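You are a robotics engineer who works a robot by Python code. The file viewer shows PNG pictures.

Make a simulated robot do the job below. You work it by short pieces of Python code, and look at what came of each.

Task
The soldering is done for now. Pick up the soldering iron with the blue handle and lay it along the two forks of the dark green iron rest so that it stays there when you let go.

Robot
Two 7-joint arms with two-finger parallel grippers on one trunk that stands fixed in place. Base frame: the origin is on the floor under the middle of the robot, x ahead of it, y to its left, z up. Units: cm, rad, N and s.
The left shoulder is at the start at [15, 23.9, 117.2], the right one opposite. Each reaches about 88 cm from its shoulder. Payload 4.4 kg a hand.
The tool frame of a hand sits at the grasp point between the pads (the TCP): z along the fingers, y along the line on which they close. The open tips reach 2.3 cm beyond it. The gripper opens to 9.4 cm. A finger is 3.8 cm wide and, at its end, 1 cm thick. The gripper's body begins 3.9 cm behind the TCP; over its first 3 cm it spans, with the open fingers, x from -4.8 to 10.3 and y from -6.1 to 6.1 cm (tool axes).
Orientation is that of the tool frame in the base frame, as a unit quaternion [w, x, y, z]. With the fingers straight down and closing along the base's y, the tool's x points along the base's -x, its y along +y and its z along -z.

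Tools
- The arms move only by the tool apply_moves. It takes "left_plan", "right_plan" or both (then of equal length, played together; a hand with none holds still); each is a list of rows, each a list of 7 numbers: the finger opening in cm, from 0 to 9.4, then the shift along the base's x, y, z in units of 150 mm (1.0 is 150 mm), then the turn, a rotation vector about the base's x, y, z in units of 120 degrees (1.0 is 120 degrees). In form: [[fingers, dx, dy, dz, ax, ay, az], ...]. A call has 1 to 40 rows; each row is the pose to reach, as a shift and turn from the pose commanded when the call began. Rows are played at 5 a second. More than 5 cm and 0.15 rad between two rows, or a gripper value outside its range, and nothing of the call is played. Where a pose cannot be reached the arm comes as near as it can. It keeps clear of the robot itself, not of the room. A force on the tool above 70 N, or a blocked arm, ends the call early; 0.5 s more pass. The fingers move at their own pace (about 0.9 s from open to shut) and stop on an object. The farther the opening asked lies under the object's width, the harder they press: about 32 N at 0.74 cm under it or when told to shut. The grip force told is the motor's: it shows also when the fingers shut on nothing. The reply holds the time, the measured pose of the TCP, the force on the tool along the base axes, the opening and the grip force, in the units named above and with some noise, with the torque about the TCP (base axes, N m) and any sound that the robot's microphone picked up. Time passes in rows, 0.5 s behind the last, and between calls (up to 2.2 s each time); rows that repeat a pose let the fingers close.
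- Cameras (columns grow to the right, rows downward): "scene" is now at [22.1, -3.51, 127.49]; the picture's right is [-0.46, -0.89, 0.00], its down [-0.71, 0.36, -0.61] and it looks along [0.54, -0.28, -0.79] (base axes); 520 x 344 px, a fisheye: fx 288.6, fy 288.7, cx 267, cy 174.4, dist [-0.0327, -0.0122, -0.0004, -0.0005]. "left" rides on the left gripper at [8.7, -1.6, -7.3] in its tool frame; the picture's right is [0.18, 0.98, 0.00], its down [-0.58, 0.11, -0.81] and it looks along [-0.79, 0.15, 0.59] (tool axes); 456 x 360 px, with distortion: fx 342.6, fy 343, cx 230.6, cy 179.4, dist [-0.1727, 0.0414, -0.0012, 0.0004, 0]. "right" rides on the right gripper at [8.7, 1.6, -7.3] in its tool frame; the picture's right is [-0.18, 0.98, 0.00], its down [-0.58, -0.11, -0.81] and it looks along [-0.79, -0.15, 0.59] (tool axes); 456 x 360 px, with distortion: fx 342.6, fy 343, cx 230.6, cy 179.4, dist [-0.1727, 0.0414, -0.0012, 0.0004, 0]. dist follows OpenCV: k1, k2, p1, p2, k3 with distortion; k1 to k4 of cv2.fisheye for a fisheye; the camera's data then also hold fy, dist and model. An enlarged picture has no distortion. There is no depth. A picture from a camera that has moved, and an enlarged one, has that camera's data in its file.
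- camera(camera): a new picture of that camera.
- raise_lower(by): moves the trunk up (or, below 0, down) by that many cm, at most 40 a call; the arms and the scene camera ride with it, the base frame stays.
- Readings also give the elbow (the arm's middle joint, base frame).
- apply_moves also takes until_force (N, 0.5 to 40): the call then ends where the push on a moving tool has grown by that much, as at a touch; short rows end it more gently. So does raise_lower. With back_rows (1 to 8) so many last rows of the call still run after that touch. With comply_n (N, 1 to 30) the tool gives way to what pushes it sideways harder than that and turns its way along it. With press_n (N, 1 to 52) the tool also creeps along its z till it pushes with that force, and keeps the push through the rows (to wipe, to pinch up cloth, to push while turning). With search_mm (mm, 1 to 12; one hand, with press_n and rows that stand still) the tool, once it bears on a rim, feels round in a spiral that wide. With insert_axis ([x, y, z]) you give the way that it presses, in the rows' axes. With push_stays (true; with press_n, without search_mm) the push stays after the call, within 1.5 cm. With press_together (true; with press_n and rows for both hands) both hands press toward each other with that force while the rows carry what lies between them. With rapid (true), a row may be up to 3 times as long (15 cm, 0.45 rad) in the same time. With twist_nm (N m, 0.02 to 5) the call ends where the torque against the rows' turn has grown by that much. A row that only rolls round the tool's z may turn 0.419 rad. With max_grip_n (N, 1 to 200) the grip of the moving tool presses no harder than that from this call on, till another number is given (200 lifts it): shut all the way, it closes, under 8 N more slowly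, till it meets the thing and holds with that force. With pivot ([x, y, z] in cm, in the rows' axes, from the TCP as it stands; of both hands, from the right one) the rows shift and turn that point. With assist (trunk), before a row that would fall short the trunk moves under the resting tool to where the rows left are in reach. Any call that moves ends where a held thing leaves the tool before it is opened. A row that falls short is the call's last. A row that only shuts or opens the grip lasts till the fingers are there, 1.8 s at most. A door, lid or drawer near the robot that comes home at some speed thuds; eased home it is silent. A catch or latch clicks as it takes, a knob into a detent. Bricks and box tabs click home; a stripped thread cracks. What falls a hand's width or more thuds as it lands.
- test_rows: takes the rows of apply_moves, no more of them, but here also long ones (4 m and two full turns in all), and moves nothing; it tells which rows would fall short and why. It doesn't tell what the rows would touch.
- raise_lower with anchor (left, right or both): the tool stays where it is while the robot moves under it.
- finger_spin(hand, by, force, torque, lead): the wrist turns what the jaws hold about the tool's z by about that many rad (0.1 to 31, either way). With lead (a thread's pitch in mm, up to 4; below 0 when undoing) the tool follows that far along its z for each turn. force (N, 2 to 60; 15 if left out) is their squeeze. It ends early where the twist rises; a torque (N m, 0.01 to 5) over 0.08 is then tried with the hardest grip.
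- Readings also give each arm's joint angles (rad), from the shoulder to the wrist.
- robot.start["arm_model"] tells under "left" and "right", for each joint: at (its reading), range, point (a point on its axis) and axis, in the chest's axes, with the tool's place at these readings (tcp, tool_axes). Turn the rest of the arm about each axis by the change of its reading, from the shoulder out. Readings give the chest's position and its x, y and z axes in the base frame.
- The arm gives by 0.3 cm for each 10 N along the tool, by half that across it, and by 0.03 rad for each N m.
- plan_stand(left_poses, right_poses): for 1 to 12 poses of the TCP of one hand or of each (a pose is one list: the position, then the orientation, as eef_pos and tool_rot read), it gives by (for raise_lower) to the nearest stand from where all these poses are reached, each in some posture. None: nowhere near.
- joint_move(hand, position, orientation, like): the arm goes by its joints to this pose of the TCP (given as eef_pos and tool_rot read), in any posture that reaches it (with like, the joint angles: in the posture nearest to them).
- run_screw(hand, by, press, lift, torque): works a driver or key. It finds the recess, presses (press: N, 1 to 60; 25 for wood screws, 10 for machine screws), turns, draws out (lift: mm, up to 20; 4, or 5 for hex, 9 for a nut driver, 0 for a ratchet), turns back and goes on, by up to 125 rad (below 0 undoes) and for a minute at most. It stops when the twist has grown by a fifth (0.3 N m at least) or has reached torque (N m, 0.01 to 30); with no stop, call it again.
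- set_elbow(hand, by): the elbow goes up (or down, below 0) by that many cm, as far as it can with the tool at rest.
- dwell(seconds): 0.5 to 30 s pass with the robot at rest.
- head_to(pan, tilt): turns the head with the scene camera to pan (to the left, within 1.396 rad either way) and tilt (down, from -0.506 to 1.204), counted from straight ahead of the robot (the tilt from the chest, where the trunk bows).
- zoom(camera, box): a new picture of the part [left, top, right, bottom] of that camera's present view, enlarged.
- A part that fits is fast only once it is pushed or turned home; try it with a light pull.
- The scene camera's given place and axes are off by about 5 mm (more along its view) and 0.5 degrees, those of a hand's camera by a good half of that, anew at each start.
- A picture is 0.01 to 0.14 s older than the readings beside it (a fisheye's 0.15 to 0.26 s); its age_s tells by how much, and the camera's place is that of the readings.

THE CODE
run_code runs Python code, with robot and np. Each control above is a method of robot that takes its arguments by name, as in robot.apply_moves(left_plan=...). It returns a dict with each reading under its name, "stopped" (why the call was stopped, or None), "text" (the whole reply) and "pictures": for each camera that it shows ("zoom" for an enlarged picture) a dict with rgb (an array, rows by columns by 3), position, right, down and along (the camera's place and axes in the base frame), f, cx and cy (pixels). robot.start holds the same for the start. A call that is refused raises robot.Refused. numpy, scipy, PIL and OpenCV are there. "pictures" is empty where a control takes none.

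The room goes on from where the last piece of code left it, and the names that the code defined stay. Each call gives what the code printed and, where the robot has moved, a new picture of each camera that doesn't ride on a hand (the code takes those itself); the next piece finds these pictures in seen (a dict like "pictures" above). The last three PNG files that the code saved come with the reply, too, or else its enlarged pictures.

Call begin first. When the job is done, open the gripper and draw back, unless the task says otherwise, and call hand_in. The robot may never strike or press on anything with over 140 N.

Request:
begin()

```text
The code runs in /workdir/runs/start0.
time: 0.0
left_eef_pos: [59.82, -0.19, 99.35]
left_tool_rot: [-0.001, 0.0, 1.0, 0.0]
left_ft_force: [0.4, 0.4, -0.2]
left_moment: [0.04, -0.03, -0.04]
left_gripper_width: 9.42
left_gripper_force: 0.0
left_joint angles: [1.412, 0.539, -0.86, 1.758, 1.253, -1.911, 1.354]
left_elbow: [49.78, 31.21, 105.26]
right_eef_pos: [45.43, -44.49, 109.67]
right_tool_rot: [0.0, 0.001, 1.0, 0.0]
right_ft_force: [0.5, 0.8, -0.4]
right_moment: [0.03, 0.02, -0.02]
right_gripper_width: 9.4
right_gripper_force: 0.1
right_joint angles: [0.024, 1.618, 0.532, 2.155, 1.754, -1.766, 0.628]
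right_elbow: [16.33, -61.9, 118.94]
trunk travel left (down, up): [-17.5, 21.3]
chest position: [10.46, 0.12, 116.81]
chest axes: [[0.9576, -0.0002, -0.2881], [0.0002, 1.0, 0.0], [0.2881, -0.0001, 0.9576]]
head pan, tilt: [-0.473, 0.916]
at 0 s; pictures: scene
```

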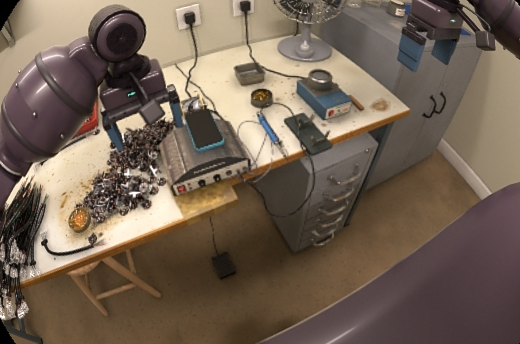

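```python
from PIL import Image
import cv2
print(robot.start.keys())
print(robot.start['arm_model'])
z=robot.zoom(camera='scene', box=[230,80,350,170])
print(z['text'])
for k,v in z['pictures'].items():
    print(k,{a:(b if a!='rgb' else b.shape) for a,b in v.items()})
Image.fromarray(z['pictures']['zoom']['rgb']).save('z.png')
for c in ['left','right']:
    r=robot.camera(camera=c)
    p=r['pictures'][c]
    print({a:(b if a!='rgb' else b.shape) for a,b in p.items()})
    Image.fromarray(p['rgb']).save(c+'.png')
```

```text
dict_keys(['stopped', 'text', 'time', 'left_eef_pos', 'left_tool_rot', 'left_ft_force', 'left_moment', 'left_gripper_width', 'left_gripper_force', 'left_joint angles', 'left_elbow', 'right_eef_pos', 'right_tool_rot', 'right_ft_force', 'right_moment', 'right_gripper_width', 'right_gripper_force', 'right_joint angles', 'right_elbow', 'trunk travel left (down, up)', 'chest position', 'chest axes', 'head pan, tilt', 'pictures', 'arm_model'])
{'left': {'at': [1.4111, 0.53878, -0.86027, 1.75737, 1.25367, -1.91148, 1.35385], 'range': [[-1.15192, 2.96706], [-0.40143, 2.56563], [-2.56563, 2.56563], [0.03491, 2.51327], [-2.86234, 2.86234], [-2.00713, 2.00713], [-3.00197, 3.00197]], 'point': [[2.0, 17.08, 0.0], [4.16, 23.93, 1.76], [14.93, 26.99, 0.88], [40.96, 31.3, 0.02], [45.2, 21.44, 4.18], [47.5, -0.19, 13.07], [49.08, -0.19, 7.8]], 'axis': [[0.0, -0.9553, -0.2955], [0.159, -0.2918, 0.9432], [-0.9593, -0.2716, 0.0777], [0.0318, -0.377, -0.9257], [-0.0979, 0.9205, -0.3783], [-0.9352, -0.2151, -0.2814], [-0.2882, 0.0, 0.9576]], 'slides': [False, False, False, False, False, False, False], 'tcp': [52.17, -0.19, -2.44], 'tool_axes': [[-0.9576, 0.0001, -0.2882], [0.0001, 1.0, 0.0001], [0.2882, 0.0, -0.9576]]}, 'right': {'at': [0.02443, 1.61722, 0.5325, 2.15478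, 1.75406, -1.76592, 0.62779], 'range': [[-1.15192, 2.96706], [-0.40143, 2.56563], [-2.56563, 2.56563], [0.03491, 2.51327], [-2.86234, 2.86234], [-2.00713, 2.00713], [-3.00197, 3.00197]], 'point': [[2.0, -17.08, 0.0], [2.05, -24.48, 0.0], [2.12, -35.7, 0.52], [4.97, -61.78, 3.41], [14.27, -58.01, 9.03], [30.84, -44.48, 18.77], [32.43, -44.48, 13.5]], 'axis': [[0.0, -0.9553, 0.2955], [-0.9997, -0.0072, -0.0233], [0.0061, -0.9989, 0.0464], [-0.5279, 0.0362, 0.8485], [0.7052, 0.5755, 0.4142], [0.5616, -0.8099, 0.1691], [0.2878, -0.0004, -0.9577]], 'slides': [False, False, False, False, False, False, False], 'tcp': [35.51, -44.49, 3.25], 'tool_axes': [[-0.9577, 0.0009, -0.2878], [0.001, 1.0, -0.0001], [0.2878, -0.0004, -0.9577]]}}
4.06 times; it has an f, cx and cy of its own
zoom {'position': array([ 22.1 ,  -3.51, 127.49]), 'right': array([-0.4563, -0.8898,  0.    ]), 'down': array([-0.7064,  0.3623, -0.6081]), 'along': array([ 0.5411, -0.2775, -0.7939]), 'f': 1171.3, 'cx': 157.3, 'cy': 474.6, 'age_s': 0.255, 'rgb': (520, 520, 3)}
{'position': array([ 50.88,  -1.84, 106.7 ]), 'right': array([-1.835e-01,  9.830e-01,  5.000e-04]), 'down': array([0.5817, 0.1082, 0.8061]), 'along': array([ 0.7924,  0.1483, -0.5917]), 'f': 342.6, 'cx': 230.6, 'cy': 179.4, 'fy': 343.0, 'dist': array([-0.1727,  0.0414, -0.0012,  0.0004,  0.    ]), 'model': 'radial', 'age_s': 0.036, 'rgb': (360, 456, 3)}
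{'position': array([ 36.66, -42.79, 116.88]), 'right': array([ 0.1855,  0.9826, -0.0012]), 'down': array([ 0.5811, -0.1088,  0.8065]), 'along': array([ 0.7924, -0.1504, -0.5911]), 'f': 342.6, 'cx': 230.6, 'cy': 179.4, 'fy': 343.0, 'dist': array([-0.1727,  0.0414, -0.0012,  0.0004,  0.    ]), 'model': 'radial', 'age_s': 0.026, 'rgb': (360, 456, 3)}
at 0 s; pictures: z.png, left.png, right.png
```

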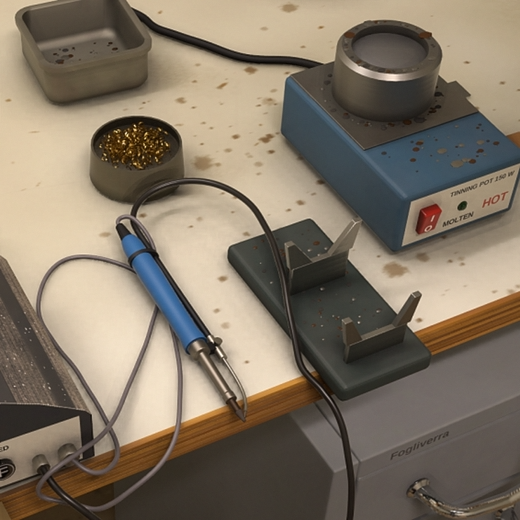

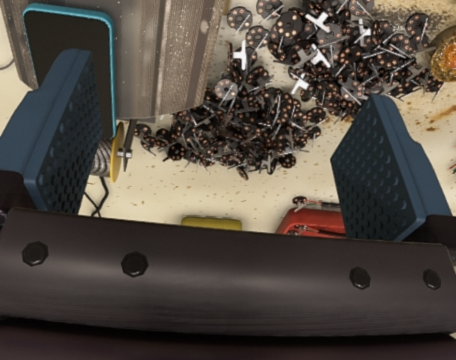

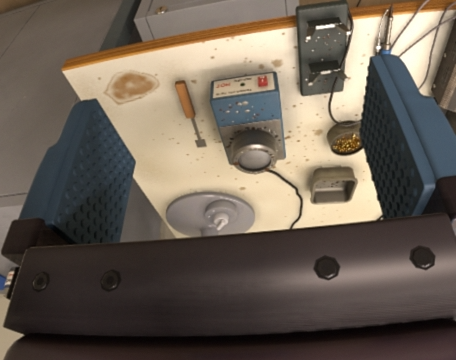

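```python
from scipy.spatial.transform import Rotation as Rot
np.set_printoptions(precision=3, suppress=True)
def ray(p,u,v):
    f=p['f']; fy=p.get('fy',f)
    if 'dist' in p and p.get('dist') is not None:
        K=np.array([[f,0,p['cx']],[0,fy,p['cy']],[0,0,1.]])
        pts=np.array([[[u,v]]],float)
        if p.get('model')=='radial':
            x,y=cv2.undistortPointsIter(pts,K,np.array(p['dist'],float),None,None,(3,100,1e-9))[0,0]
        else:
            x,y=cv2.fisheye.undistortPoints(pts,K,np.array(p['dist'],float)[:4])[0,0]
    else:
        x=(u-p['cx'])/f; y=(v-p['cy'])/fy
    d=p['along']+x*p['right']+y*p['down']
    return np.array(p['position'],float), d/np.linalg.norm(d)
def proj(p,P):
    P=np.atleast_2d(np.array(P,float))-p['position']
    c=np.stack([P@p['right'],P@p['down'],P@p['along']],1)
    f=p['f']; fy=p.get('fy',f)
    K=np.array([[f,0,p['cx']],[0,fy,p['cy']],[0,0,1.]])
    if 'dist' in p and p.get('dist') is not None:
        if p.get('model')=='radial':
            return cv2.projectPoints(c,np.zeros(3),np.zeros(3),K,np.array(p['dist'],float))[0][:,0]
        return cv2.fisheye.projectPoints(c[None],np.zeros(3),np.zeros(3),K,np.array(p['dist'],float)[:4])[0][0]
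    return np.stack([f*c[:,0]/c[:,2]+p['cx'], fy*c[:,1]/c[:,2]+p['cy']],1)
def onz(p,u,v,z):
    o,d=ray(p,u,v); return o+d*(z-o[2])/d[2]
def tri(*obs):
    A=np.zeros((3,3));b=np.zeros(3);rs=[]
    for p,u,v in obs:
        o,d=ray(p,u,v); M=np.eye(3)-np.outer(d,d); A+=M;b+=M@o; rs.append((o,M))
    X=np.linalg.solve(A,b)
    return X,[round(float(np.linalg.norm(M@(X-o))),2) for o,M in rs]
def zoom(cam,box,name):
    p=robot.zoom(camera=cam,box=box)['pictures']['zoom']
    Image.fromarray(p['rgb']).save(name+'.png'); return p
def cam(c,name=None):
    p=robot.camera(camera=c)['pictures'][c]
    Image.fromarray(p['rgb']).save((name or c)+'.png'); return p
s0=z['pictures']['zoom']
s1=zoom('scene',[275,105,340,170],'s1')
s2=zoom('scene',[235,100,300,165],'s2')
r1=zoom('right',[285,0,405,120],'r1')
```

```text
at 0 s; pictures: s1.png, s2.png, r1.png
```

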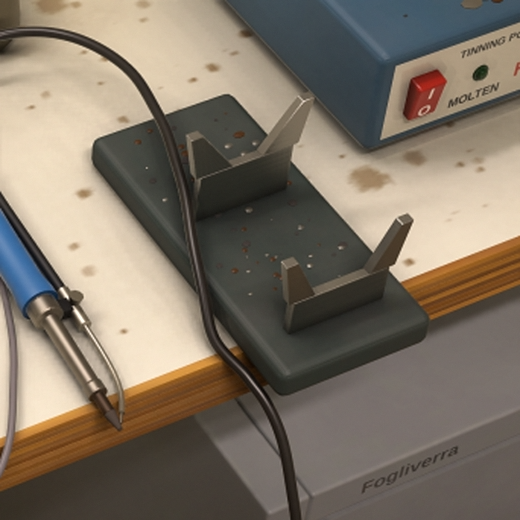

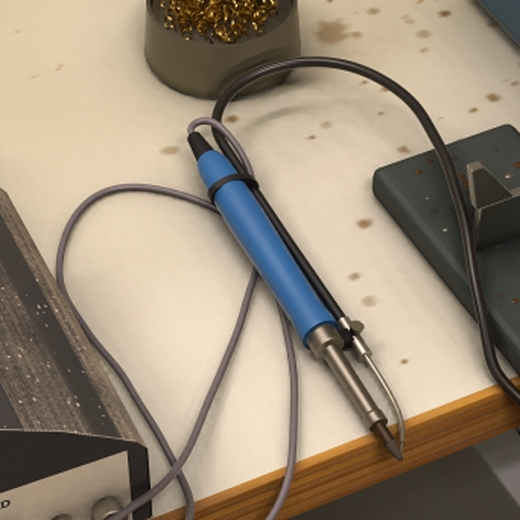

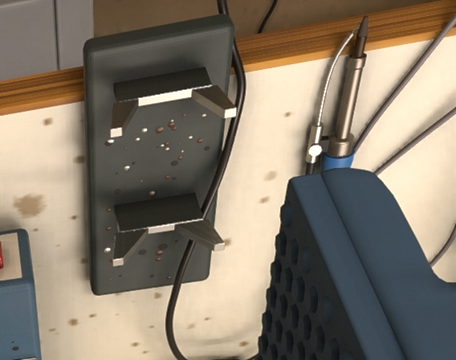

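```python
print('tip',tri((s2,401,459),(r1,366,16)))
print('nearR',tri((s1,404,218),(r1,117,132)))
print('nearL',tri((s1,289,262),(r1,229,113)))
print('farR',tri((s1,306,96),(r1,118,262)))
print('farL',tri((s1,192,135),(r1,219,247)))
print('knob',tri((s2,357,326),(r1,315,151)))
print('spot',tri((s1,369,178),(r1,29,205)))
print('spot',tri((s1,124,331),(r1,287,114)))
```

```text
tip (array([ 57.748, -27.122,  77.371]), [0.27, 0.27])
nearR (array([ 58.218, -38.049,  81.977]), [0.28, 0.28])
nearL (array([ 58.302, -33.552,  81.867]), [0.27, 0.27])
farR (array([ 64.37 , -38.068,  82.612]), [0.29, 0.29])
farL (array([ 64.497, -33.513,  82.511]), [0.25, 0.25])
knob (array([ 63.264, -28.439,  78.155]), [0.3, 0.3])
spot (array([ 64.388, -41.751,  77.198]), [0.3, 0.3])
spot (array([ 61.845, -29.634,  77.079]), [0.28, 0.28])
at 0 s; pictures: none, as the robot has not moved
```

```python
def q2R(q): return Rot.from_quat([q[1],q[2],q[3],q[0]])
def R2q(R):
    x,y,z_,w=R.as_quat(); return [w,x,y,z_]
RD=q2R([0,0,1,0])
state={'last':robot.start}
cmd={'right':[np.array(robot.start['right_eef_pos'],float),q2R(robot.start['right_tool_rot']),9.4],
     'left':[np.array(robot.start['left_eef_pos'],float),q2R(robot.start['left_tool_rot']),9.4]}
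def rows_to(hand,wps,step=2.5,astep=0.1,hold=0):
    p0,R0,g0=cmd[hand]; rows=[]; p,R,g=p0,R0,g0
    for (p1,R1,g1) in wps:
        p1=p if p1 is None else np.array(p1,float); R1=R if R1 is None else R1; g1=g if g1 is None else g1
        rv=(R1*R.inv()).as_rotvec()
        n=max(1,int(np.ceil(max(np.linalg.norm(p1-p)/step,np.linalg.norm(rv)/astep))))
        for i in range(1,n+1):
            t=i/n; pp=p+(p1-p)*t; RR=Rot.from_rotvec(rv*t)*R
            rows.append([float(g1),*map(float,(pp-p0)/15),*map(float,(RR*R0.inv()).as_rotvec()/np.radians(120))])
        p,R,g=p1,R1,g1
    rows+= [rows[-1]]*hold
    return rows,(p,R,g)
def show(r,hand='right'):
    print('t',r['time'],'stop',r['stopped'],'pos',r[hand+'_eef_pos'],'rot',r[hand+'_tool_rot'],'F',r[hand+'_ft_force'],'M',r[hand+'_moment'],'w',r[hand+'_gripper_width'],'gf',r[hand+'_gripper_force'],'q',r[hand+'_joint angles'],'elb',r[hand+'_elbow'])
    for l in r['text'].split('\n'):
        if not any(l.startswith(s) for s in ('left_','right_','time','chest','trunk','head')): print('  >',l)
def go(wps,hand='right',step=2.5,astep=0.1,hold=0,**kw):
    rows,end=rows_to(hand,wps,step,astep,hold)
    r=robot.apply_moves(**{hand+'_plan':rows},**kw)
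    state['last']=r
    pm=np.array(r[hand+'_eef_pos'],float); Rm=q2R(r[hand+'_tool_rot'])
    if r['stopped'] or np.linalg.norm(pm-end[0])>0.6 or (Rm*end[1].inv()).magnitude()>0.04:
        cmd[hand]=[pm,Rm,end[2]]; print('** resync')
    else: cmd[hand]=list(end)
    show(r,hand); return r
def test(wps,hand='right',step=4,astep=0.14):
    rows,end=rows_to(hand,wps,step,astep)
    r=robot.test_rows(**{hand+'_plan':rows}); print(r['text'])
def RY(d): return Rot.from_euler('y',d,degrees=True)
def RZ(d): return Rot.from_euler('z',d,degrees=True)
def RX(d): return Rot.from_euler('x',d,degrees=True)
test([([46,-35,92],RD,None)])
test([([58,-33,96],RY(35)*RD,None)])
test([([62,-36,96],RZ(90)*RD,None)])
test([([62,-36,96],RZ(-90)*RD,None)])
test([([62,-36,96],RZ(90)*RD,None),([62,-36,90],RZ(179)*RD,None)])
test([([62,-36,96],RZ(-90)*RD,None),([62,-36,90],RZ(-179)*RD,None)])
```

```text
every row is in reach
every row is in reach
every row is in reach
every row is in reach
every row is in reach
right hand would fall short: row 20, 21, 22, 23, 24 (row 20: joint 2, 7 at its end (1 is at the shoulder); short by 0.5 cm and 0.105 rad; another posture of the arm reaches the last pose; with assist the robot looks for a place from which the rows are in reach)
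at 0 s; pictures: scene
```

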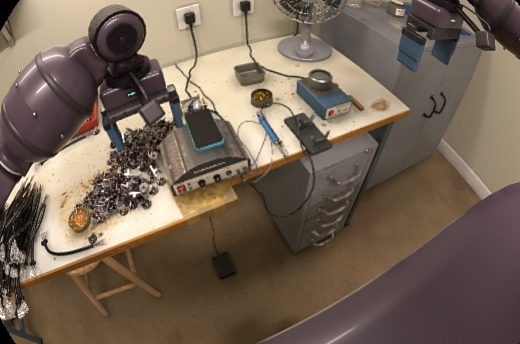

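```python
r=go([([46,-35,92],RD,None)],hold=2)
a0=cam('right','a0')
print(proj(a0,[[58.2,-38,82],[64.5,-33.5,82.5],[57.7,-27.1,77.4]]))
```

```text
t 2.4 stop None pos [45.81, -35.15, 92.02] rot [0.0, 0.001, 1.0, -0.001] F [0.1, -1.6, -0.4] M [0.02, 0.03, 0.03] w 9.4 gf 0.0 q [0.489, 1.463, -0.374, 2.309, 1.353, -1.506, 0.92] elb [22.53, -60.36, 111.18]
  > right joints allow a turn about the tool's z of: [2.269, -3.84]
[[222.799 163.032]
 [283.89  203.568]
 [347.819 102.808]]
at 2 s; pictures: scene, a0.png
```

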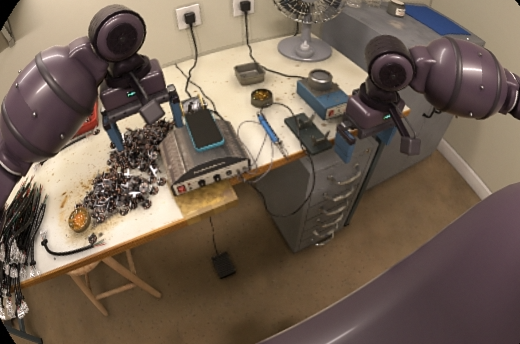

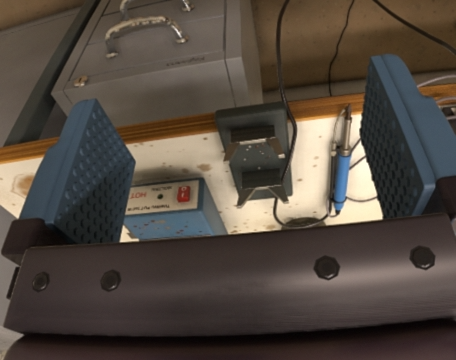

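```python
def zoomx(cam_,box,name,k=2):
    p=robot.zoom(camera=cam_,box=box)['pictures']['zoom']
    rgb=cv2.resize(p['rgb'],None,fx=k,fy=k,interpolation=cv2.INTER_CUBIC)
    q=dict(p); q['rgb']=rgb; q['f']=p['f']*k; q['cx']=(p['cx']+.5)*k-.5; q['cy']=(p['cy']+.5)*k-.5
    if 'fy' in q: q['fy']=p['fy']*k
    Image.fromarray(rgb).save(name+'.png'); return q
a1=zoomx('right',[205,115,310,215],'a1')
a2=zoomx('right',[265,95,400,230],'a2')
print({k:v for k,v in a1.items() if k!='rgb'})
```

```text
{'position': array([ 37.13, -33.39,  99.41]), 'right': array([ 0.185,  0.983, -0.   ]), 'down': array([ 0.58 , -0.109,  0.807]), 'along': array([ 0.793, -0.149, -0.591]), 'f': 2433.8, 'cx': 261.3, 'cy': 463.9, 'age_s': 0.032}
at 2 s; pictures: a1.png, a2.png
```

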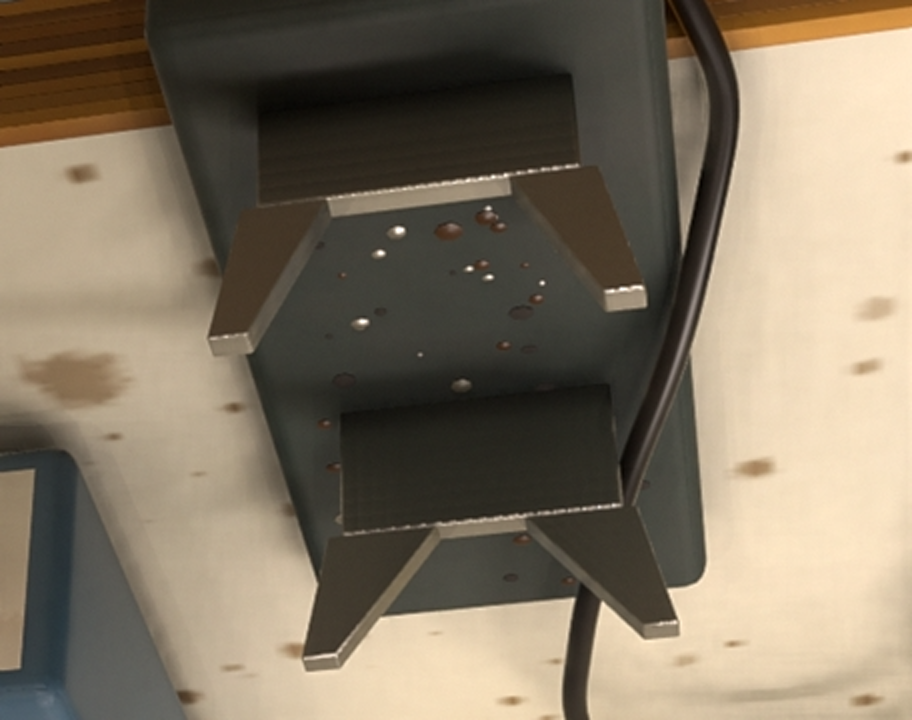

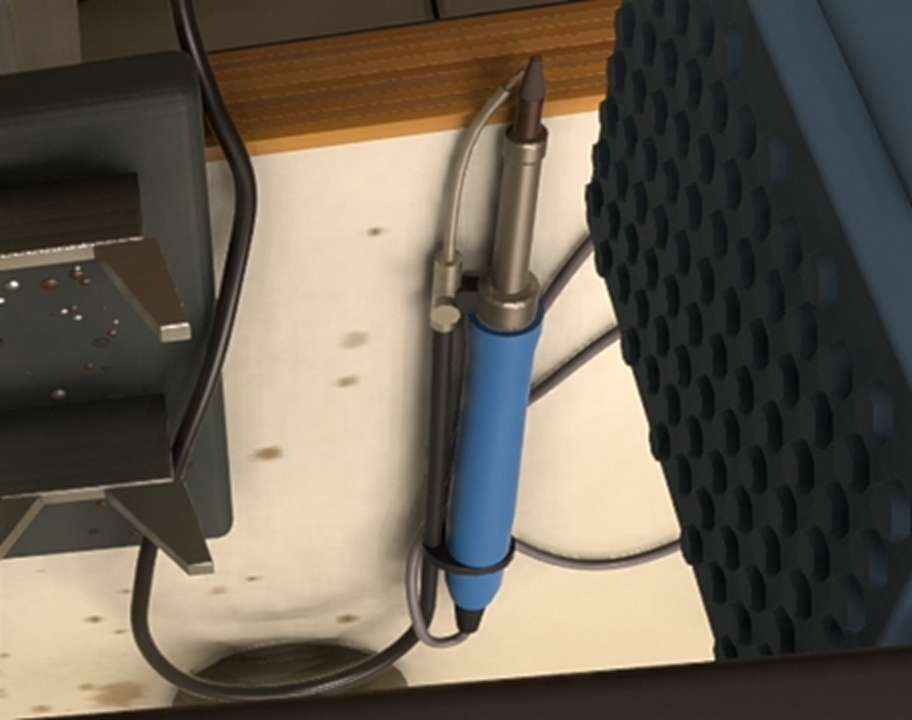

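```python
r=go([([52,-34,97],RY(15)*RD,None),([63,-33,95],RY(38)*RD,None)],hold=2)
b0=cam('right','b0')
print(proj(b0,[[58.2,-38,82],[64.5,-33.5,82.5],[57.7,-27.1,77.4],[75,-27,78]]))
```

```text
t 5.0 stop None pos [63.15, -32.96, 94.83] rot [-0.326, 0.001, 0.945, 0.001] F [0.0, -0.2, -0.3] M [0.03, -0.02, -0.02] w 9.4 gf 0.1 q [1.356, 1.094, -1.086, 1.379, 1.836, -2.009, 0.637] elb [42.55, -49.0, 111.63]
  > right joints allow a turn about the tool's z of: [2.443, -3.491]
[[169.451  61.158]
 [245.551 142.477]
 [318.126  37.318]
 [336.847 241.159]]
at 5 s; pictures: scene, b0.png
```

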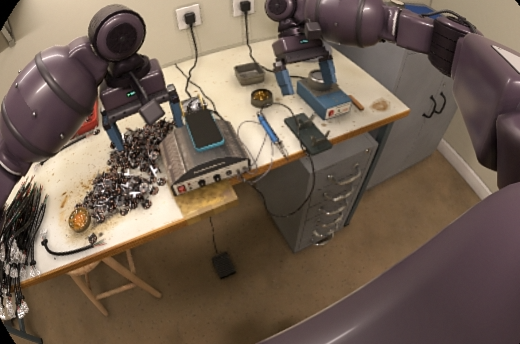

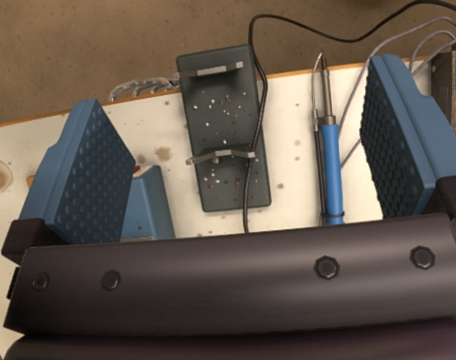

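```python
b1=zoomx('right',[150,35,310,220],'b1')
r=go([([66,-28,95],RY(36)*RD,None)],hold=2)
c0=cam('right','c0')
c1=zoomx('right',[160,10,340,230],'c1')
```

```text
t 6.3 stop None pos [66.02, -27.87, 94.85] rot [-0.312, -0.002, 0.95, 0.0] F [-0.1, 0.5, -0.4] M [0.0, -0.01, 0.01] w 9.4 gf 0.1 q [1.531, 1.004, -1.306, 1.286, 1.925, -1.902, 0.639] elb [46.1, -44.9, 114.3]
  > right joints allow a turn about the tool's z of: [2.443, -3.665]
at 6 s; pictures: scene, b1.png, c0.png, c1.png
```

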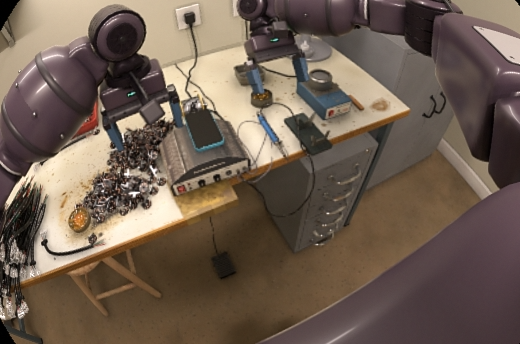

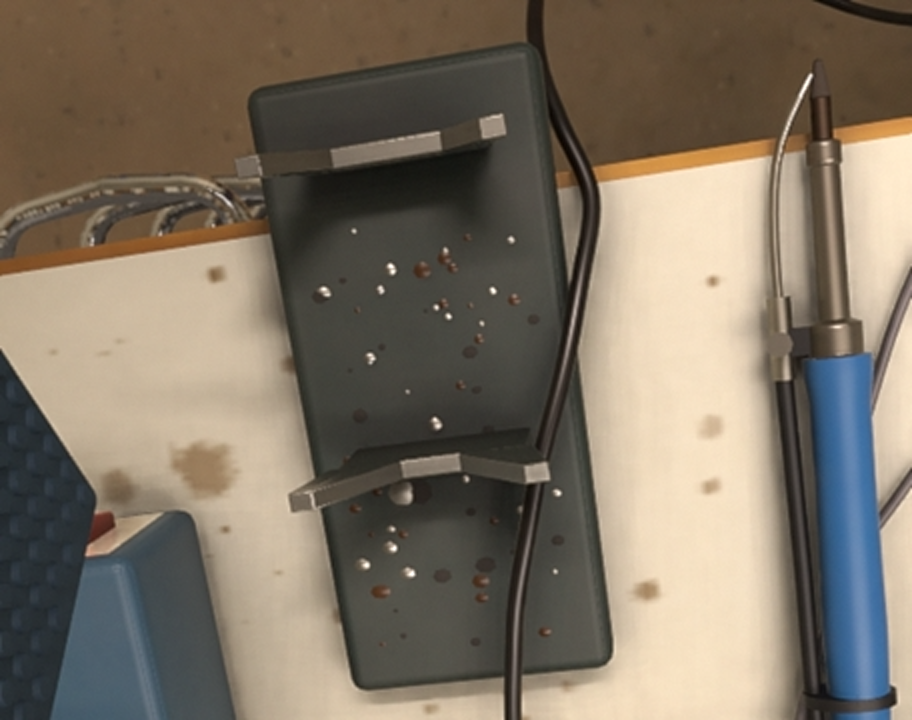

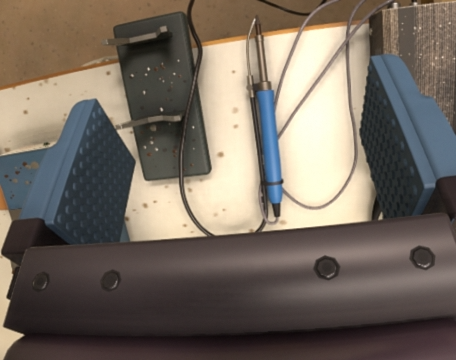

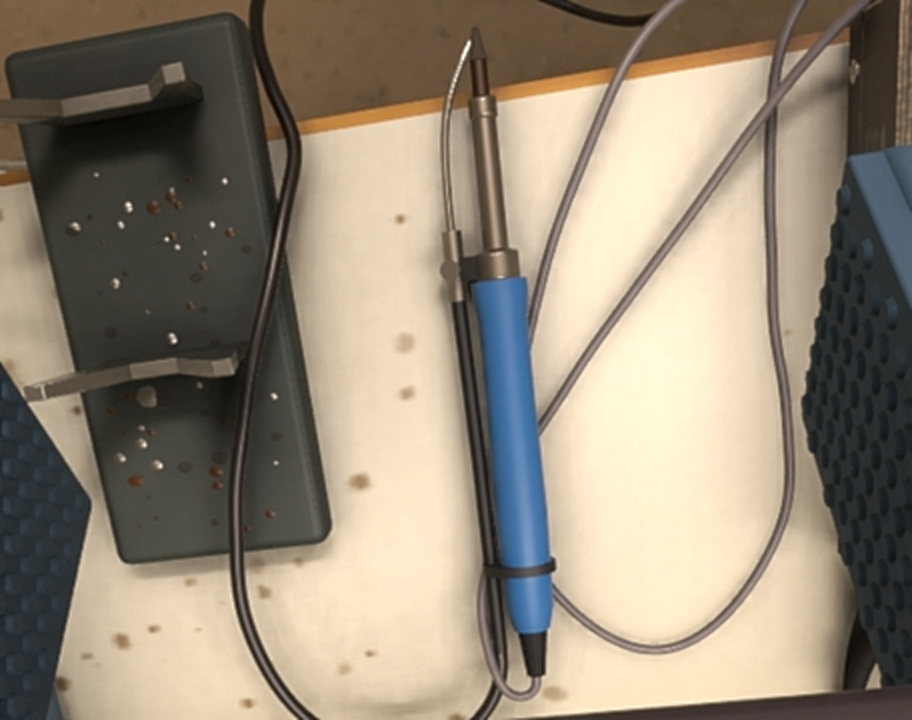

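```python
F={}
def T(n,*o):
    X,e=tri(*o); F[n]=X; print(n,X,e)
T('nearR',(a1,231,344),(b1,247,167),(r1,117,132))
T('nearL',(a1,627,298),(b1,492,125),(c1,173,73),(r1,229,113))
T('farR',(a1,322,662),(b1,300,502),(c1,34,394),(r1,118,262))
T('farL',(a1,661,630),(b1,539,472),(c1,224,365),(r1,219,247))
T('nearNotchR',(a1,330,209),(b1,332,157))
T('nearNotchL',(a1,511,187),(b1,441,142))
T('farNotchR',(a1,439,531),(b1,402,468))
T('farNotchL',(a1,526,524),(b1,459,463))
T('blob',(a1,461,385),(b1,436,424),(c1,172,339))
T('blob2',(a1,397,232),(b1,391,269),(c1,128,207))
T('spot',(a1,755,467),(b1,648,590),(c1,360,481),(a2,268,453))
T('spot2',(a1,905,157),(b1,713,281),(c1,401,218),(a2,375,231))
T('tip',(a2,536,56),(b1,818,60),(c1,476,28))
T('knob',(a2,445,318),(b1,782,343),(c1,450,270))
T('tail',(a2,468,628),(c1,537,676))
T('hfront',(a2,507,312),(b1,838,357),(c1,499,280))
T('hback',(a2,471,598),(c1,533,633))
T('tie',(a2,470,552),(c1,520,568))
```

```text
nearR [ 59.146 -37.916  81.165] [0.03, 0.07, 0.09]
nearL [ 59.204 -33.26   81.089] [0.07, 0.07, 0.08, 0.08]
farR [ 65.622 -37.93   81.673] [0.04, 0.08, 0.09, 0.1]
farL [ 65.6   -33.223  81.68 ] [0.06, 0.03, 0.06, 0.08]
nearNotchR [ 59.152 -36.698  79.259] [0.02, 0.02]
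nearNotchL [ 59.2   -34.476  79.229] [0.02, 0.02]
farNotchR [ 65.514 -36.195  79.808] [0.03, 0.03]
farNotchL [ 65.555 -34.976  79.818] [0.04, 0.04]
blob [ 65.107 -35.699  77.541] [0.01, 0.07, 0.06]
blob2 [ 61.607 -36.148  77.559] [0.01, 0.07, 0.06]
spot [ 69.947 -31.434  76.145] [0.01, 0.06, 0.06, 0.02]
spot2 [ 62.93  -29.22   76.164] [0.01, 0.07, 0.06, 0.01]
tip [ 58.707 -26.668  76.427] [0.02, 0.08, 0.07]
knob [ 64.383 -28.009  77.325] [0.02, 0.09, 0.08]
tail [ 75.89  -26.951  77.821] [0.03, 0.03]
hfront [ 64.858 -26.776  76.979] [0.03, 0.06, 0.05]
hback [ 74.609 -26.935  77.726] [0.02, 0.02]
tie [ 72.674 -27.077  77.63 ] [0.03, 0.03]
at 6 s; pictures: none, as the robot has not moved
```

```python
w=[([64,-34,98],RD,None),([66,-41,96],RZ(90)*RD,None)]
test(w)
r=go(w,hold=2)
d0=cam('right','d0')
print(proj(d0,[F['tip'],F['tail'],F['nearR'],F['farL']]))
```

```text
every row is in reach
t 11.6 stop None pos [65.89, -41.03, 95.99] rot [-0.002, 0.709, -0.706, 0.0] F [-0.6, -0.1, -0.2] M [0.01, 0.01, 0.01] w 9.4 gf 0.1 q [1.389, 1.419, -1.213, 1.63, 1.621, -1.368, -1.042] elb [35.07, -55.54, 119.07]
  > right joints allow a turn about the tool's z of: [4.014, -1.92]
[[327.775  90.264]
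 [160.345 119.903]
 [338.42    8.145]
 [253.456  79.411]]
at 12 s; pictures: scene, d0.png
```

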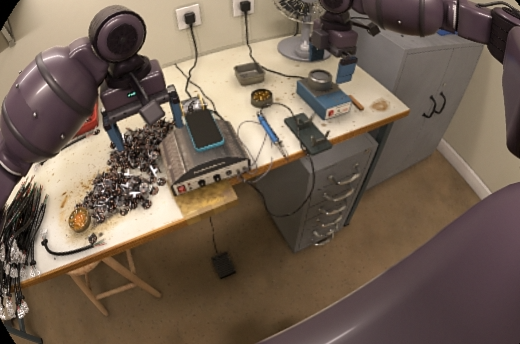

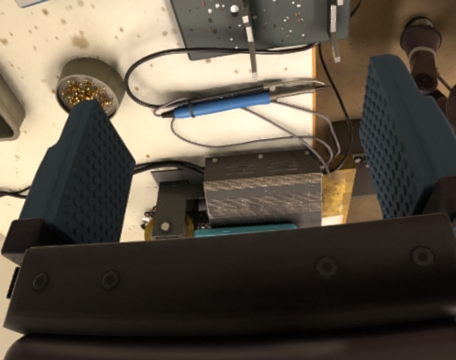

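```python
d1=zoomx('right',[140,70,250,150],'d1')
d2=zoomx('right',[235,50,345,130],'d2')
d3=zoomx('right',[220,0,360,100],'d3')
```

```text
at 12 s; pictures: d1.png, d2.png, d3.png
```

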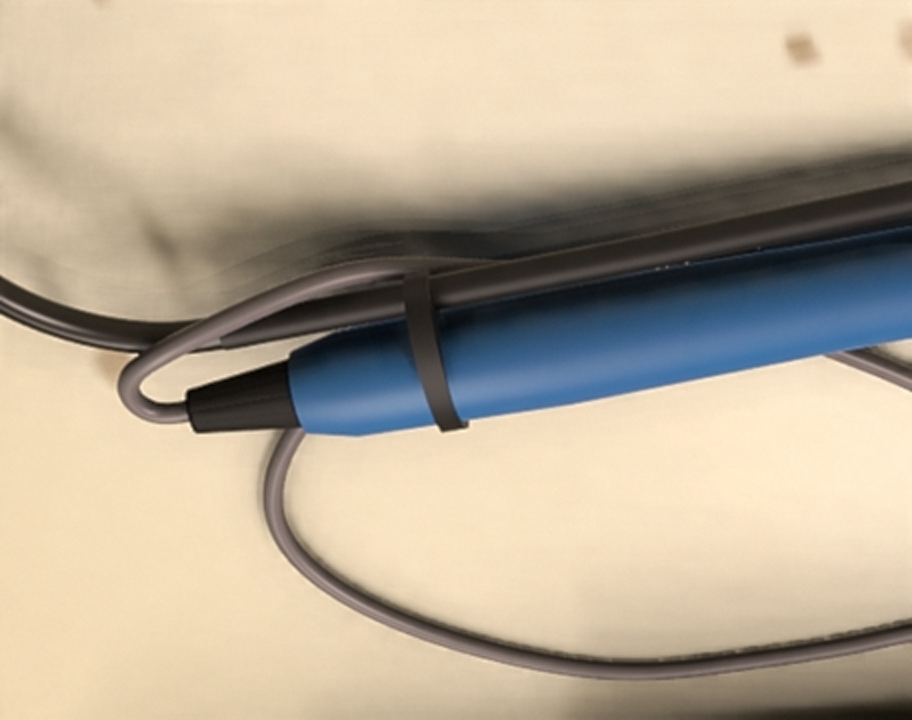

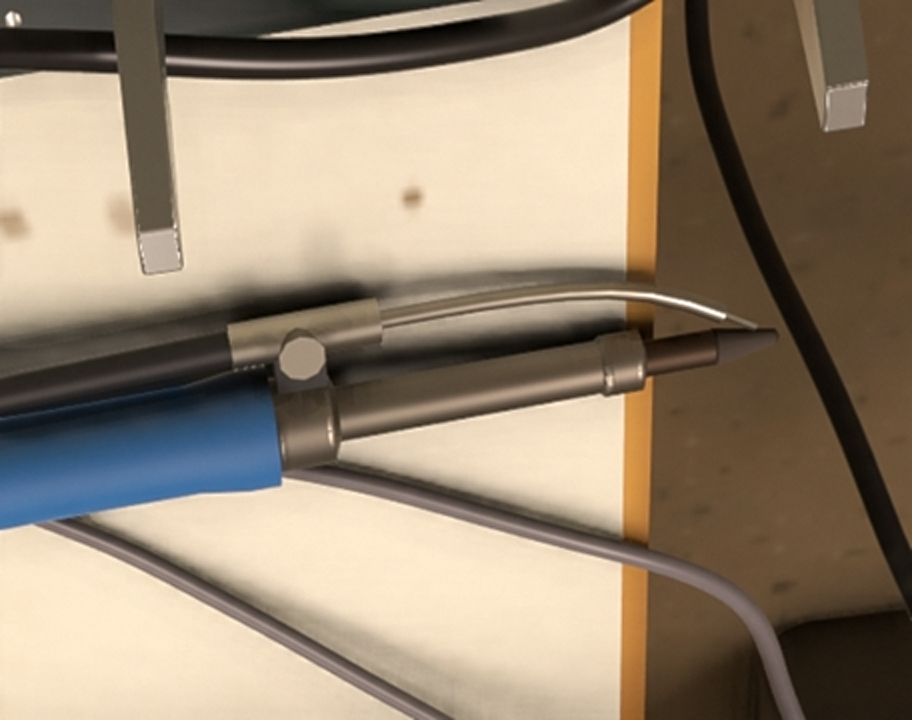

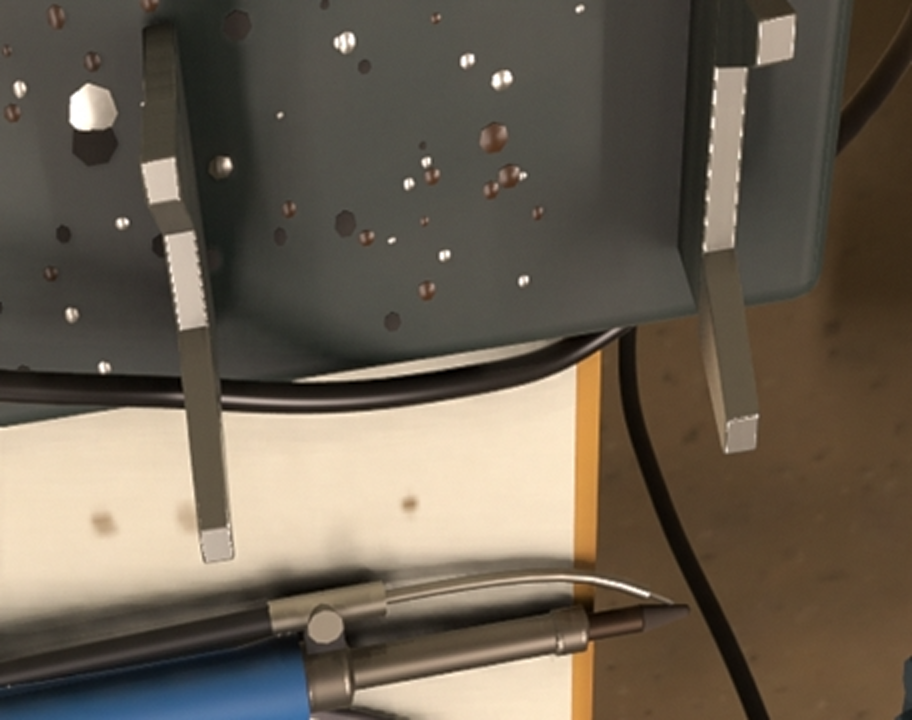

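```python
T('nearR',(a1,231,344),(b1,247,167),(d3,777,39))
T('nearL',(a1,627,298),(b1,492,125),(c1,173,73),(d3,741,433))
T('farR',(a1,322,662),(b1,300,502),(c1,34,394),(d3,160,181))
T('farL',(a1,661,630),(b1,539,472),(c1,224,365),(d3,217,545))
T('nearNotchR',(a1,330,209),(b1,332,157),(d3,730,68))
T('nearNotchL',(a1,511,187),(b1,441,142),(d3,718,250))
T('farNotchR',(a1,439,531),(b1,402,468),(d3,179,232))
T('farNotchL',(a1,526,524),(b1,459,463),(d3,192,328))
T('spot2',(a1,905,157),(b1,713,281),(c1,401,218),(d2,412,197))
T('tip',(a2,536,56),(b1,818,60),(c1,476,28),(d2,778,336))
T('knob',(a2,445,318),(b1,782,343),(c1,450,270),(d2,302,358))
T('tail',(c1,537,676),(d1,191,411))
T('hfront',(b1,838,357),(c1,499,280),(d2,275,430))
T('hback',(c1,533,633),(d1,294,392))
T('sleeveF',(c1,451,231),(b1,778,297),(d2,380,320))
T('sleeveB',(c1,459,302),(b1,785,381),(d2,231,347))
T('collarF',(c1,481,97),(b1,823,141),(d2,644,360))
ax=F['tail']-F['tip']; L=np.linalg.norm(ax); ax/=L; print(L,ax,np.degrees(np.arcsin(ax[2])))
for n in ['collarF','sleeveF','knob','hfront','sleeveB','hback']:
    v=F[n]-F['tip']; print(n,v@ax,v-(v@ax)*ax)
def width(p,X,px): return px*((X-p['position'])@p['along'])/p['f']
print('handle front',width(c1,F['hfront'],54),'mid',width(c1,F['hfront']+4*ax,51),'barrel',width(c1,F['tip']+4*ax,24),'tube',width(c1,F['hfront'],14))
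```

```text
nearR [ 59.14  -38.068  81.039] [0.2, 0.07, 0.26]
nearL [ 59.166 -33.335  81.003] [0.19, 0.03, 0.12, 0.27]
farR [ 65.636 -38.038  81.552] [0.18, 0.02, 0.09, 0.23]
farL [ 65.601 -33.293  81.565] [0.17, 0.04, 0.09, 0.24]
nearNotchR [ 59.133 -36.822  79.084] [0.19, 0.07, 0.24]
nearNotchL [ 59.146 -34.588  79.08 ] [0.19, 0.09, 0.27]
farNotchR [ 65.55  -36.311  79.602] [0.19, 0.05, 0.23]
farNotchL [ 65.57  -35.077  79.634] [0.19, 0.04, 0.23]
spot2 [ 62.893 -29.285  75.979] [0.19, 0.04, 0.11, 0.3]
tip [ 58.628 -26.722  76.295] [0.18, 0.04, 0.14, 0.31]
knob [ 64.362 -28.065  77.118] [0.2, 0.09, 0.12, 0.3]
tail [ 75.955 -26.995  77.298] [0.16, 0.16]
hfront [ 64.803 -26.774  76.503] [0.08, 0.13, 0.2]
hback [ 74.632 -26.969  77.186] [0.18, 0.18]
sleeveF [ 63.375 -27.905  76.074] [0.13, 0.06, 0.19]
sleeveB [ 65.231 -27.922  76.211] [0.14, 0.08, 0.21]
collarF [ 60.198 -26.704  76.064] [0.14, 0.08, 0.21]
17.35833254383022 [ 0.998 -0.016  0.058] 3.310511237658854
collarF 1.5537040284250832 [ 0.019  0.043 -0.321]
sleeveF 4.744306975205126 [ 0.011 -1.109 -0.495]
knob 5.791955371250936 [-0.048 -1.251  0.488]
hfront 6.1771097509324635 [ 0.009  0.045 -0.149]
sleeveB 6.605561987785273 [ 0.01  -1.096 -0.466]
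hback 16.030605584392212 [ 0.002  0.005 -0.036]
handle front 1.4414419455461625 mid 1.4064328942546058 barrel 0.6260112602660199 tube 0.3737071710675236
at 12 s; pictures: none, as the robot has not moved
```

```python
S0=robot.start['pictures']['scene']
print({k:v for k,v in S0.items() if k!='rgb'})
for n,(u,v,zz) in dict(fanbase=(303,48,77),fanL=(278,47,76.5),cup=(261,96,79),tray=(249,72,78),pot=(320,76,85),stationR=(250,170,78),stationTop=(228,125,84),wall=(250,43,76)).items():
    print(n,onz(S0,u,v,zz))
print('cup',onz(d0,88,85,78.5), 'pot corner', tri((s1,388,62),(b1,117,565)))
w=[([72,-31,96],RZ(135)*RD,None),([76,-30,95],RZ(180)*RD,None)]
test(w)
```

```text
{'position': array([ 22.1 ,  -3.51, 127.49]), 'right': array([-0.456, -0.89 ,  0.   ]), 'down': array([-0.706,  0.362, -0.608]), 'along': array([ 0.541, -0.278, -0.794]), 'f': 288.6, 'cx': 267.0, 'cy': 174.4, 'fy': 288.7, 'dist': array([-0.033, -0.012, -0.   , -0.001]), 'model': 'fisheye', 'age_s': 0.255}
fanbase [103.545 -60.477  77.   ]
fanL [108.959 -52.733  76.5  ]
cup [ 80.223 -31.452  79.   ]
tray [ 94.885 -34.413  78.   ]
pot [ 74.432 -46.522  85.   ]
stationR [ 58.608 -18.052  78.   ]
stationTop [ 68.049 -17.304  84.   ]
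wall [118.081 -45.229  76.   ]
cup [ 80.756 -33.202  78.5  ] pot corner (array([ 66.576, -43.11 ,  80.195]), [0.47, 0.47])
every row is in reach
at 12 s; pictures: scene
```

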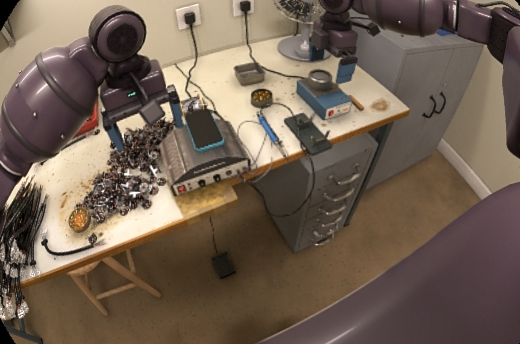

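```python
r=go(w,hold=2)
e0=cam('right','e0')
print(proj(e0,[F['tip'],F['tail'],F['nearR'],F['farL']]))
```

```text
t 15.6 stop None pos [75.98, -29.98, 94.87] rot [0.0, 1.0, 0.0, -0.001] F [0.0, 0.2, -0.6] M [0.02, 0.0, 0.0] w 9.4 gf 0.1 q [1.532, 1.038, -1.241, 1.278, 1.557, -1.449, -2.573] elb [45.49, -46.24, 115.19]
  > right joints allow a turn about the tool's z of: [5.585, -0.349]
[[229.585 130.926]
 [187.396 -27.688]
 [345.647 148.562]
 [293.545 107.997]]
at 16 s; pictures: scene, e0.png
```

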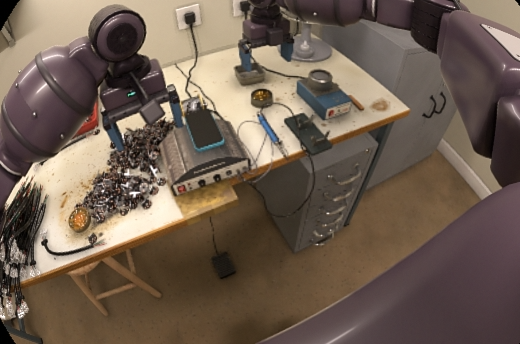

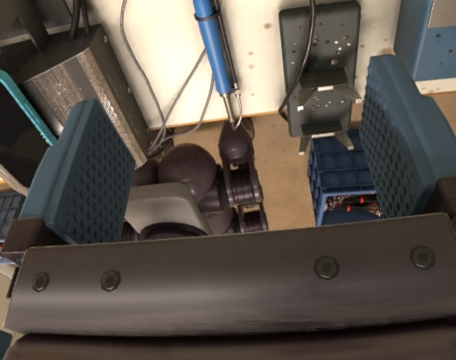

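```python
e1=zoomx('right',[270,50,380,165],'e1')
e2=zoomx('right',[165,0,300,140],'e2')
```

```text
at 16 s; pictures: e1.png, e2.png
```

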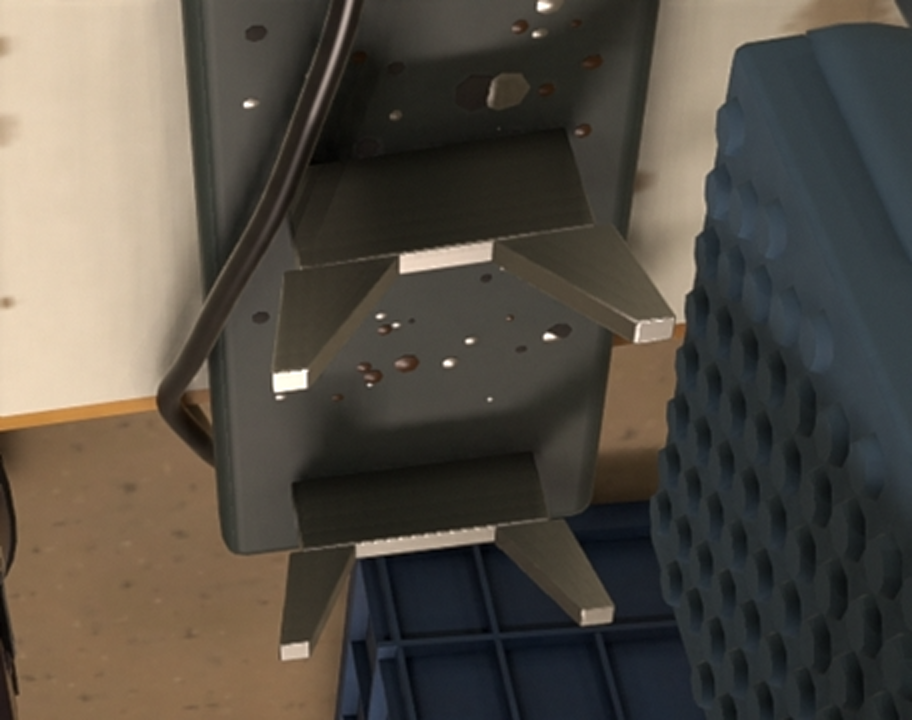

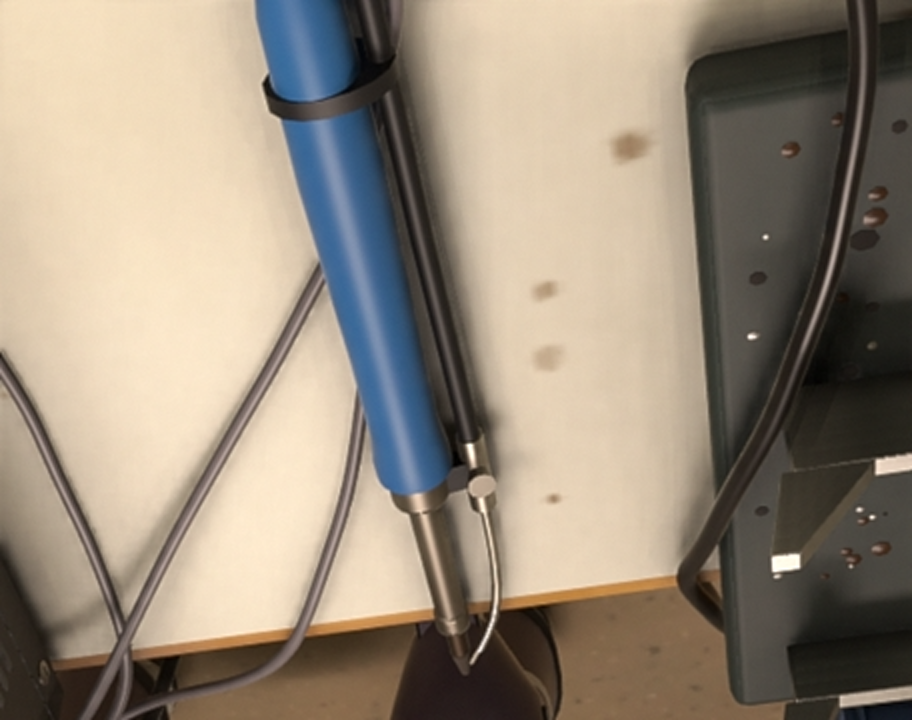

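```python
from scipy.optimize import least_squares
OBS={
'nearR':[(a1,231,344),(b1,247,167),(d3,777,39),(e1,596,615),(r1,117,132)],
'nearL':[(a1,627,298),(b1,492,125),(c1,173,73),(d3,741,433),(e1,294,651),(r1,229,113)],
'farR':[(a1,322,662),(b1,300,502),(c1,34,394),(d3,160,181),(e1,653,329),(r1,118,262)],
'farL':[(a1,661,630),(b1,539,472),(c1,224,365),(d3,217,545),(e1,290,379),(r1,219,247)],
'nearNotchR':[(a1,330,209),(b1,332,157),(d3,730,68),(e1,495,534)],
'nearNotchL':[(a1,511,187),(b1,441,142),(d3,718,250),(e1,356,550)],
'farNotchR':[(a1,439,531),(b1,402,468),(d3,179,232),(e1,493,252)],
'farNotchL':[(a1,526,524),(b1,459,463),(d3,192,328),(e1,400,264)],
'spot':[(a1,755,467),(b1,648,590),(c1,360,481),(a2,268,453),(e2,629,146)],
'spot2':[(a1,905,157),(b1,713,281),(c1,401,218),(d2,412,197),(e2,554,498)],
'spot3':[(b1,711,486),(c1,407,393),(a2,346,382),(d3,104,523),(e2,544,290)],
'blob2':[(a1,397,232),(b1,391,269),(c1,128,207),(d3,502,79),(e1,449,363)],
'tip':[(a2,536,56),(b1,818,60),(c1,476,28),(d2,778,336),(e2,467,673)],
'knob':[(a2,445,318),(b1,782,343),(c1,450,270),(d2,302,358),(e2,482,486)],
'tail':[(c1,537,676),(d1,191,411)],
'hfront':[(b1,838,357),(c1,499,280),(d2,275,430)],
'hback':[(c1,533,633),(d1,294,392)],
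'sleeveF':[(c1,451,231),(b1,778,297),(d2,380,320)],
'sleeveB':[(c1,459,302),(b1,785,381),(d2,231,347),(e2,469,438)],
'collarF':[(c1,481,97),(b1,823,141),(d2,644,360)],
}
names=list(OBS)
def corr(p,c):
    C=np.stack([p['right'],p['down'],p['along']],1)
    U,_,Vt=np.linalg.svd(C); C=U@Vt
    q=dict(p); q['position']=p['position']+C@c[:3]; C2=C@Rot.from_rotvec(c[3:6]).as_matrix()
    q['right'],q['down'],q['along']=C2.T; return q
def res(x):
    c=x[:6]; out=list(c[:3]/0.3*0.03)+list(c[3:]/0.006*0.03)
    for i,n in enumerate(names):
        X=x[6+3*i:9+3*i]
        for p,u,v in OBS[n]:
            o,d=ray(corr(p,c),u,v); e=(X-o)-((X-o)@d)*d; out+=list(e)
    return np.array(out)
x0=np.concatenate([np.zeros(6)]+[tri(*OBS[n])[0] for n in names])
sol=least_squares(res,x0); CC=sol.x[:6]; print('cam',CC[:3],np.degrees(CC[3:]),'rms',np.sqrt(np.mean(sol.fun**2)))
def tric(*o): return tri(*[(corr(p,CC),u,v) for p,u,v in o])
for n in names:
    X,e=tric(*OBS[n]); F[n]=X; print(n,X,e)
ax=F['tail']-F['tip']; L=np.linalg.norm(ax); ax/=L; print(L,ax,np.degrees(np.arcsin(ax[2])))
for n in ['collarF','sleeveF','knob','hfront','sleeveB','hback']:
    v=F[n]-F['tip']; print(n,v@ax,v-(v@ax)*ax)
```

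```text
cam [-0.08   0.124 -0.027] [ 0.074 -0.466  0.341] rms 0.030367030578227608
nearR [ 59.19  -38.211  81.179] [0.04, 0.02, 0.05, 0.03, 0.06]
nearL [ 59.244 -33.521  81.163] [0.06, 0.05, 0.07, 0.04, 0.05, 0.06]
farR [ 65.625 -38.259  81.75 ] [0.02, 0.03, 0.07, 0.06, 0.07, 0.06]
farL [ 65.651 -33.551  81.743] [0.08, 0.04, 0.09, 0.06, 0.05, 0.05]
nearNotchR [ 59.214 -36.994  79.231] [0.02, 0.05, 0.05, 0.02]
nearNotchL [ 59.253 -34.763  79.219] [0.03, 0.03, 0.04, 0.02]
farNotchR [ 65.601 -36.555  79.792] [0.01, 0.05, 0.07, 0.04]
farNotchL [ 65.641 -35.318  79.807] [0.02, 0.03, 0.06, 0.04]
spot [ 70.008 -31.806  76.179] [0.03, 0.06, 0.05, 0.03, 0.01]
spot2 [ 63.    -29.536  76.159] [0.06, 0.05, 0.07, 0.07, 0.01]
spot3 [ 67.668 -30.065  76.157] [0.06, 0.05, 0.07, 0.07, 0.04]
blob2 [ 61.607 -36.462  77.578] [0.05, 0.04, 0.06, 0.07, 0.04]
tip [ 58.775 -26.944  76.475] [0.05, 0.04, 0.1, 0.06, 0.02]
knob [ 64.48  -28.328  77.285] [0.09, 0.09, 0.07, 0.09, 0.01]
tail [ 76.033 -27.344  77.602] [0.04, 0.04]
hfront [ 64.936 -27.065  76.867] [0.02, 0.04, 0.03]
hback [ 74.72  -27.307  77.495] [0.06, 0.06]
sleeveF [ 63.512 -28.175  76.46 ] [0.04, 0.04, 0.01]
sleeveB [ 65.314 -28.235  76.752] [0.09, 0.01, 0.08, 0.08]
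collarF [ 60.381 -26.961  76.467] [0.05, 0.03, 0.03]
17.300002430737813 [ 0.998 -0.023  0.065] 3.7340332037945503
collarF 1.60269303266132 [ 0.008  0.021 -0.113]
sleeveF 4.7534954842613475 [-0.005 -1.121 -0.325]
knob 5.776370444271367 [-0.057 -1.25   0.434]
hfront 6.174995371790888 [ 0.001  0.022 -0.01 ]
sleeveB 6.571781089752415 [-0.017 -1.138 -0.151]
hback 15.982022137748912 [ 0.001  0.007 -0.02 ]
at 16 s; pictures: none, as the robot has not moved
```

```python
yaw=np.degrees(np.arctan2(ax[1],ax[0]))
RG=RZ(180+yaw)*RD
SG=12.8
Pax=F['tip']+SG*ax
PG=np.array([Pax[0],Pax[1]-0.28,78.9]); print(yaw,Pax,PG)
w=[(PG+[0,0,11],RG,5.0),(PG+[0,0,5],RG,5.0)]
test(w+[(PG,RG,5.0)])
r=go(w,step=1.5,hold=3)
f0=cam('right','f0')
fz=zoomx('scene',[230,70,330,170],'fz',k=1)
```

```text
-1.3281982183473104 [ 71.544 -27.24   77.308] [ 71.544 -27.52   78.9  ]
every row is in reach
t 18.1 stop None pos [71.58, -27.61, 83.82] rot [0.001, 1.0, -0.012, 0.001] F [-0.6, 0.0, -0.1] M [-0.05, 0.01, 0.0] w 5.05 gf 0.1 q [1.382, 1.011, -1.295, 1.4, 1.449, -1.279, -2.416] elb [44.36, -46.63, 110.51]
  > right joints allow a turn about the tool's z of: [5.411, -0.524]
at 18 s; pictures: scene, f0.png, fz.png
```

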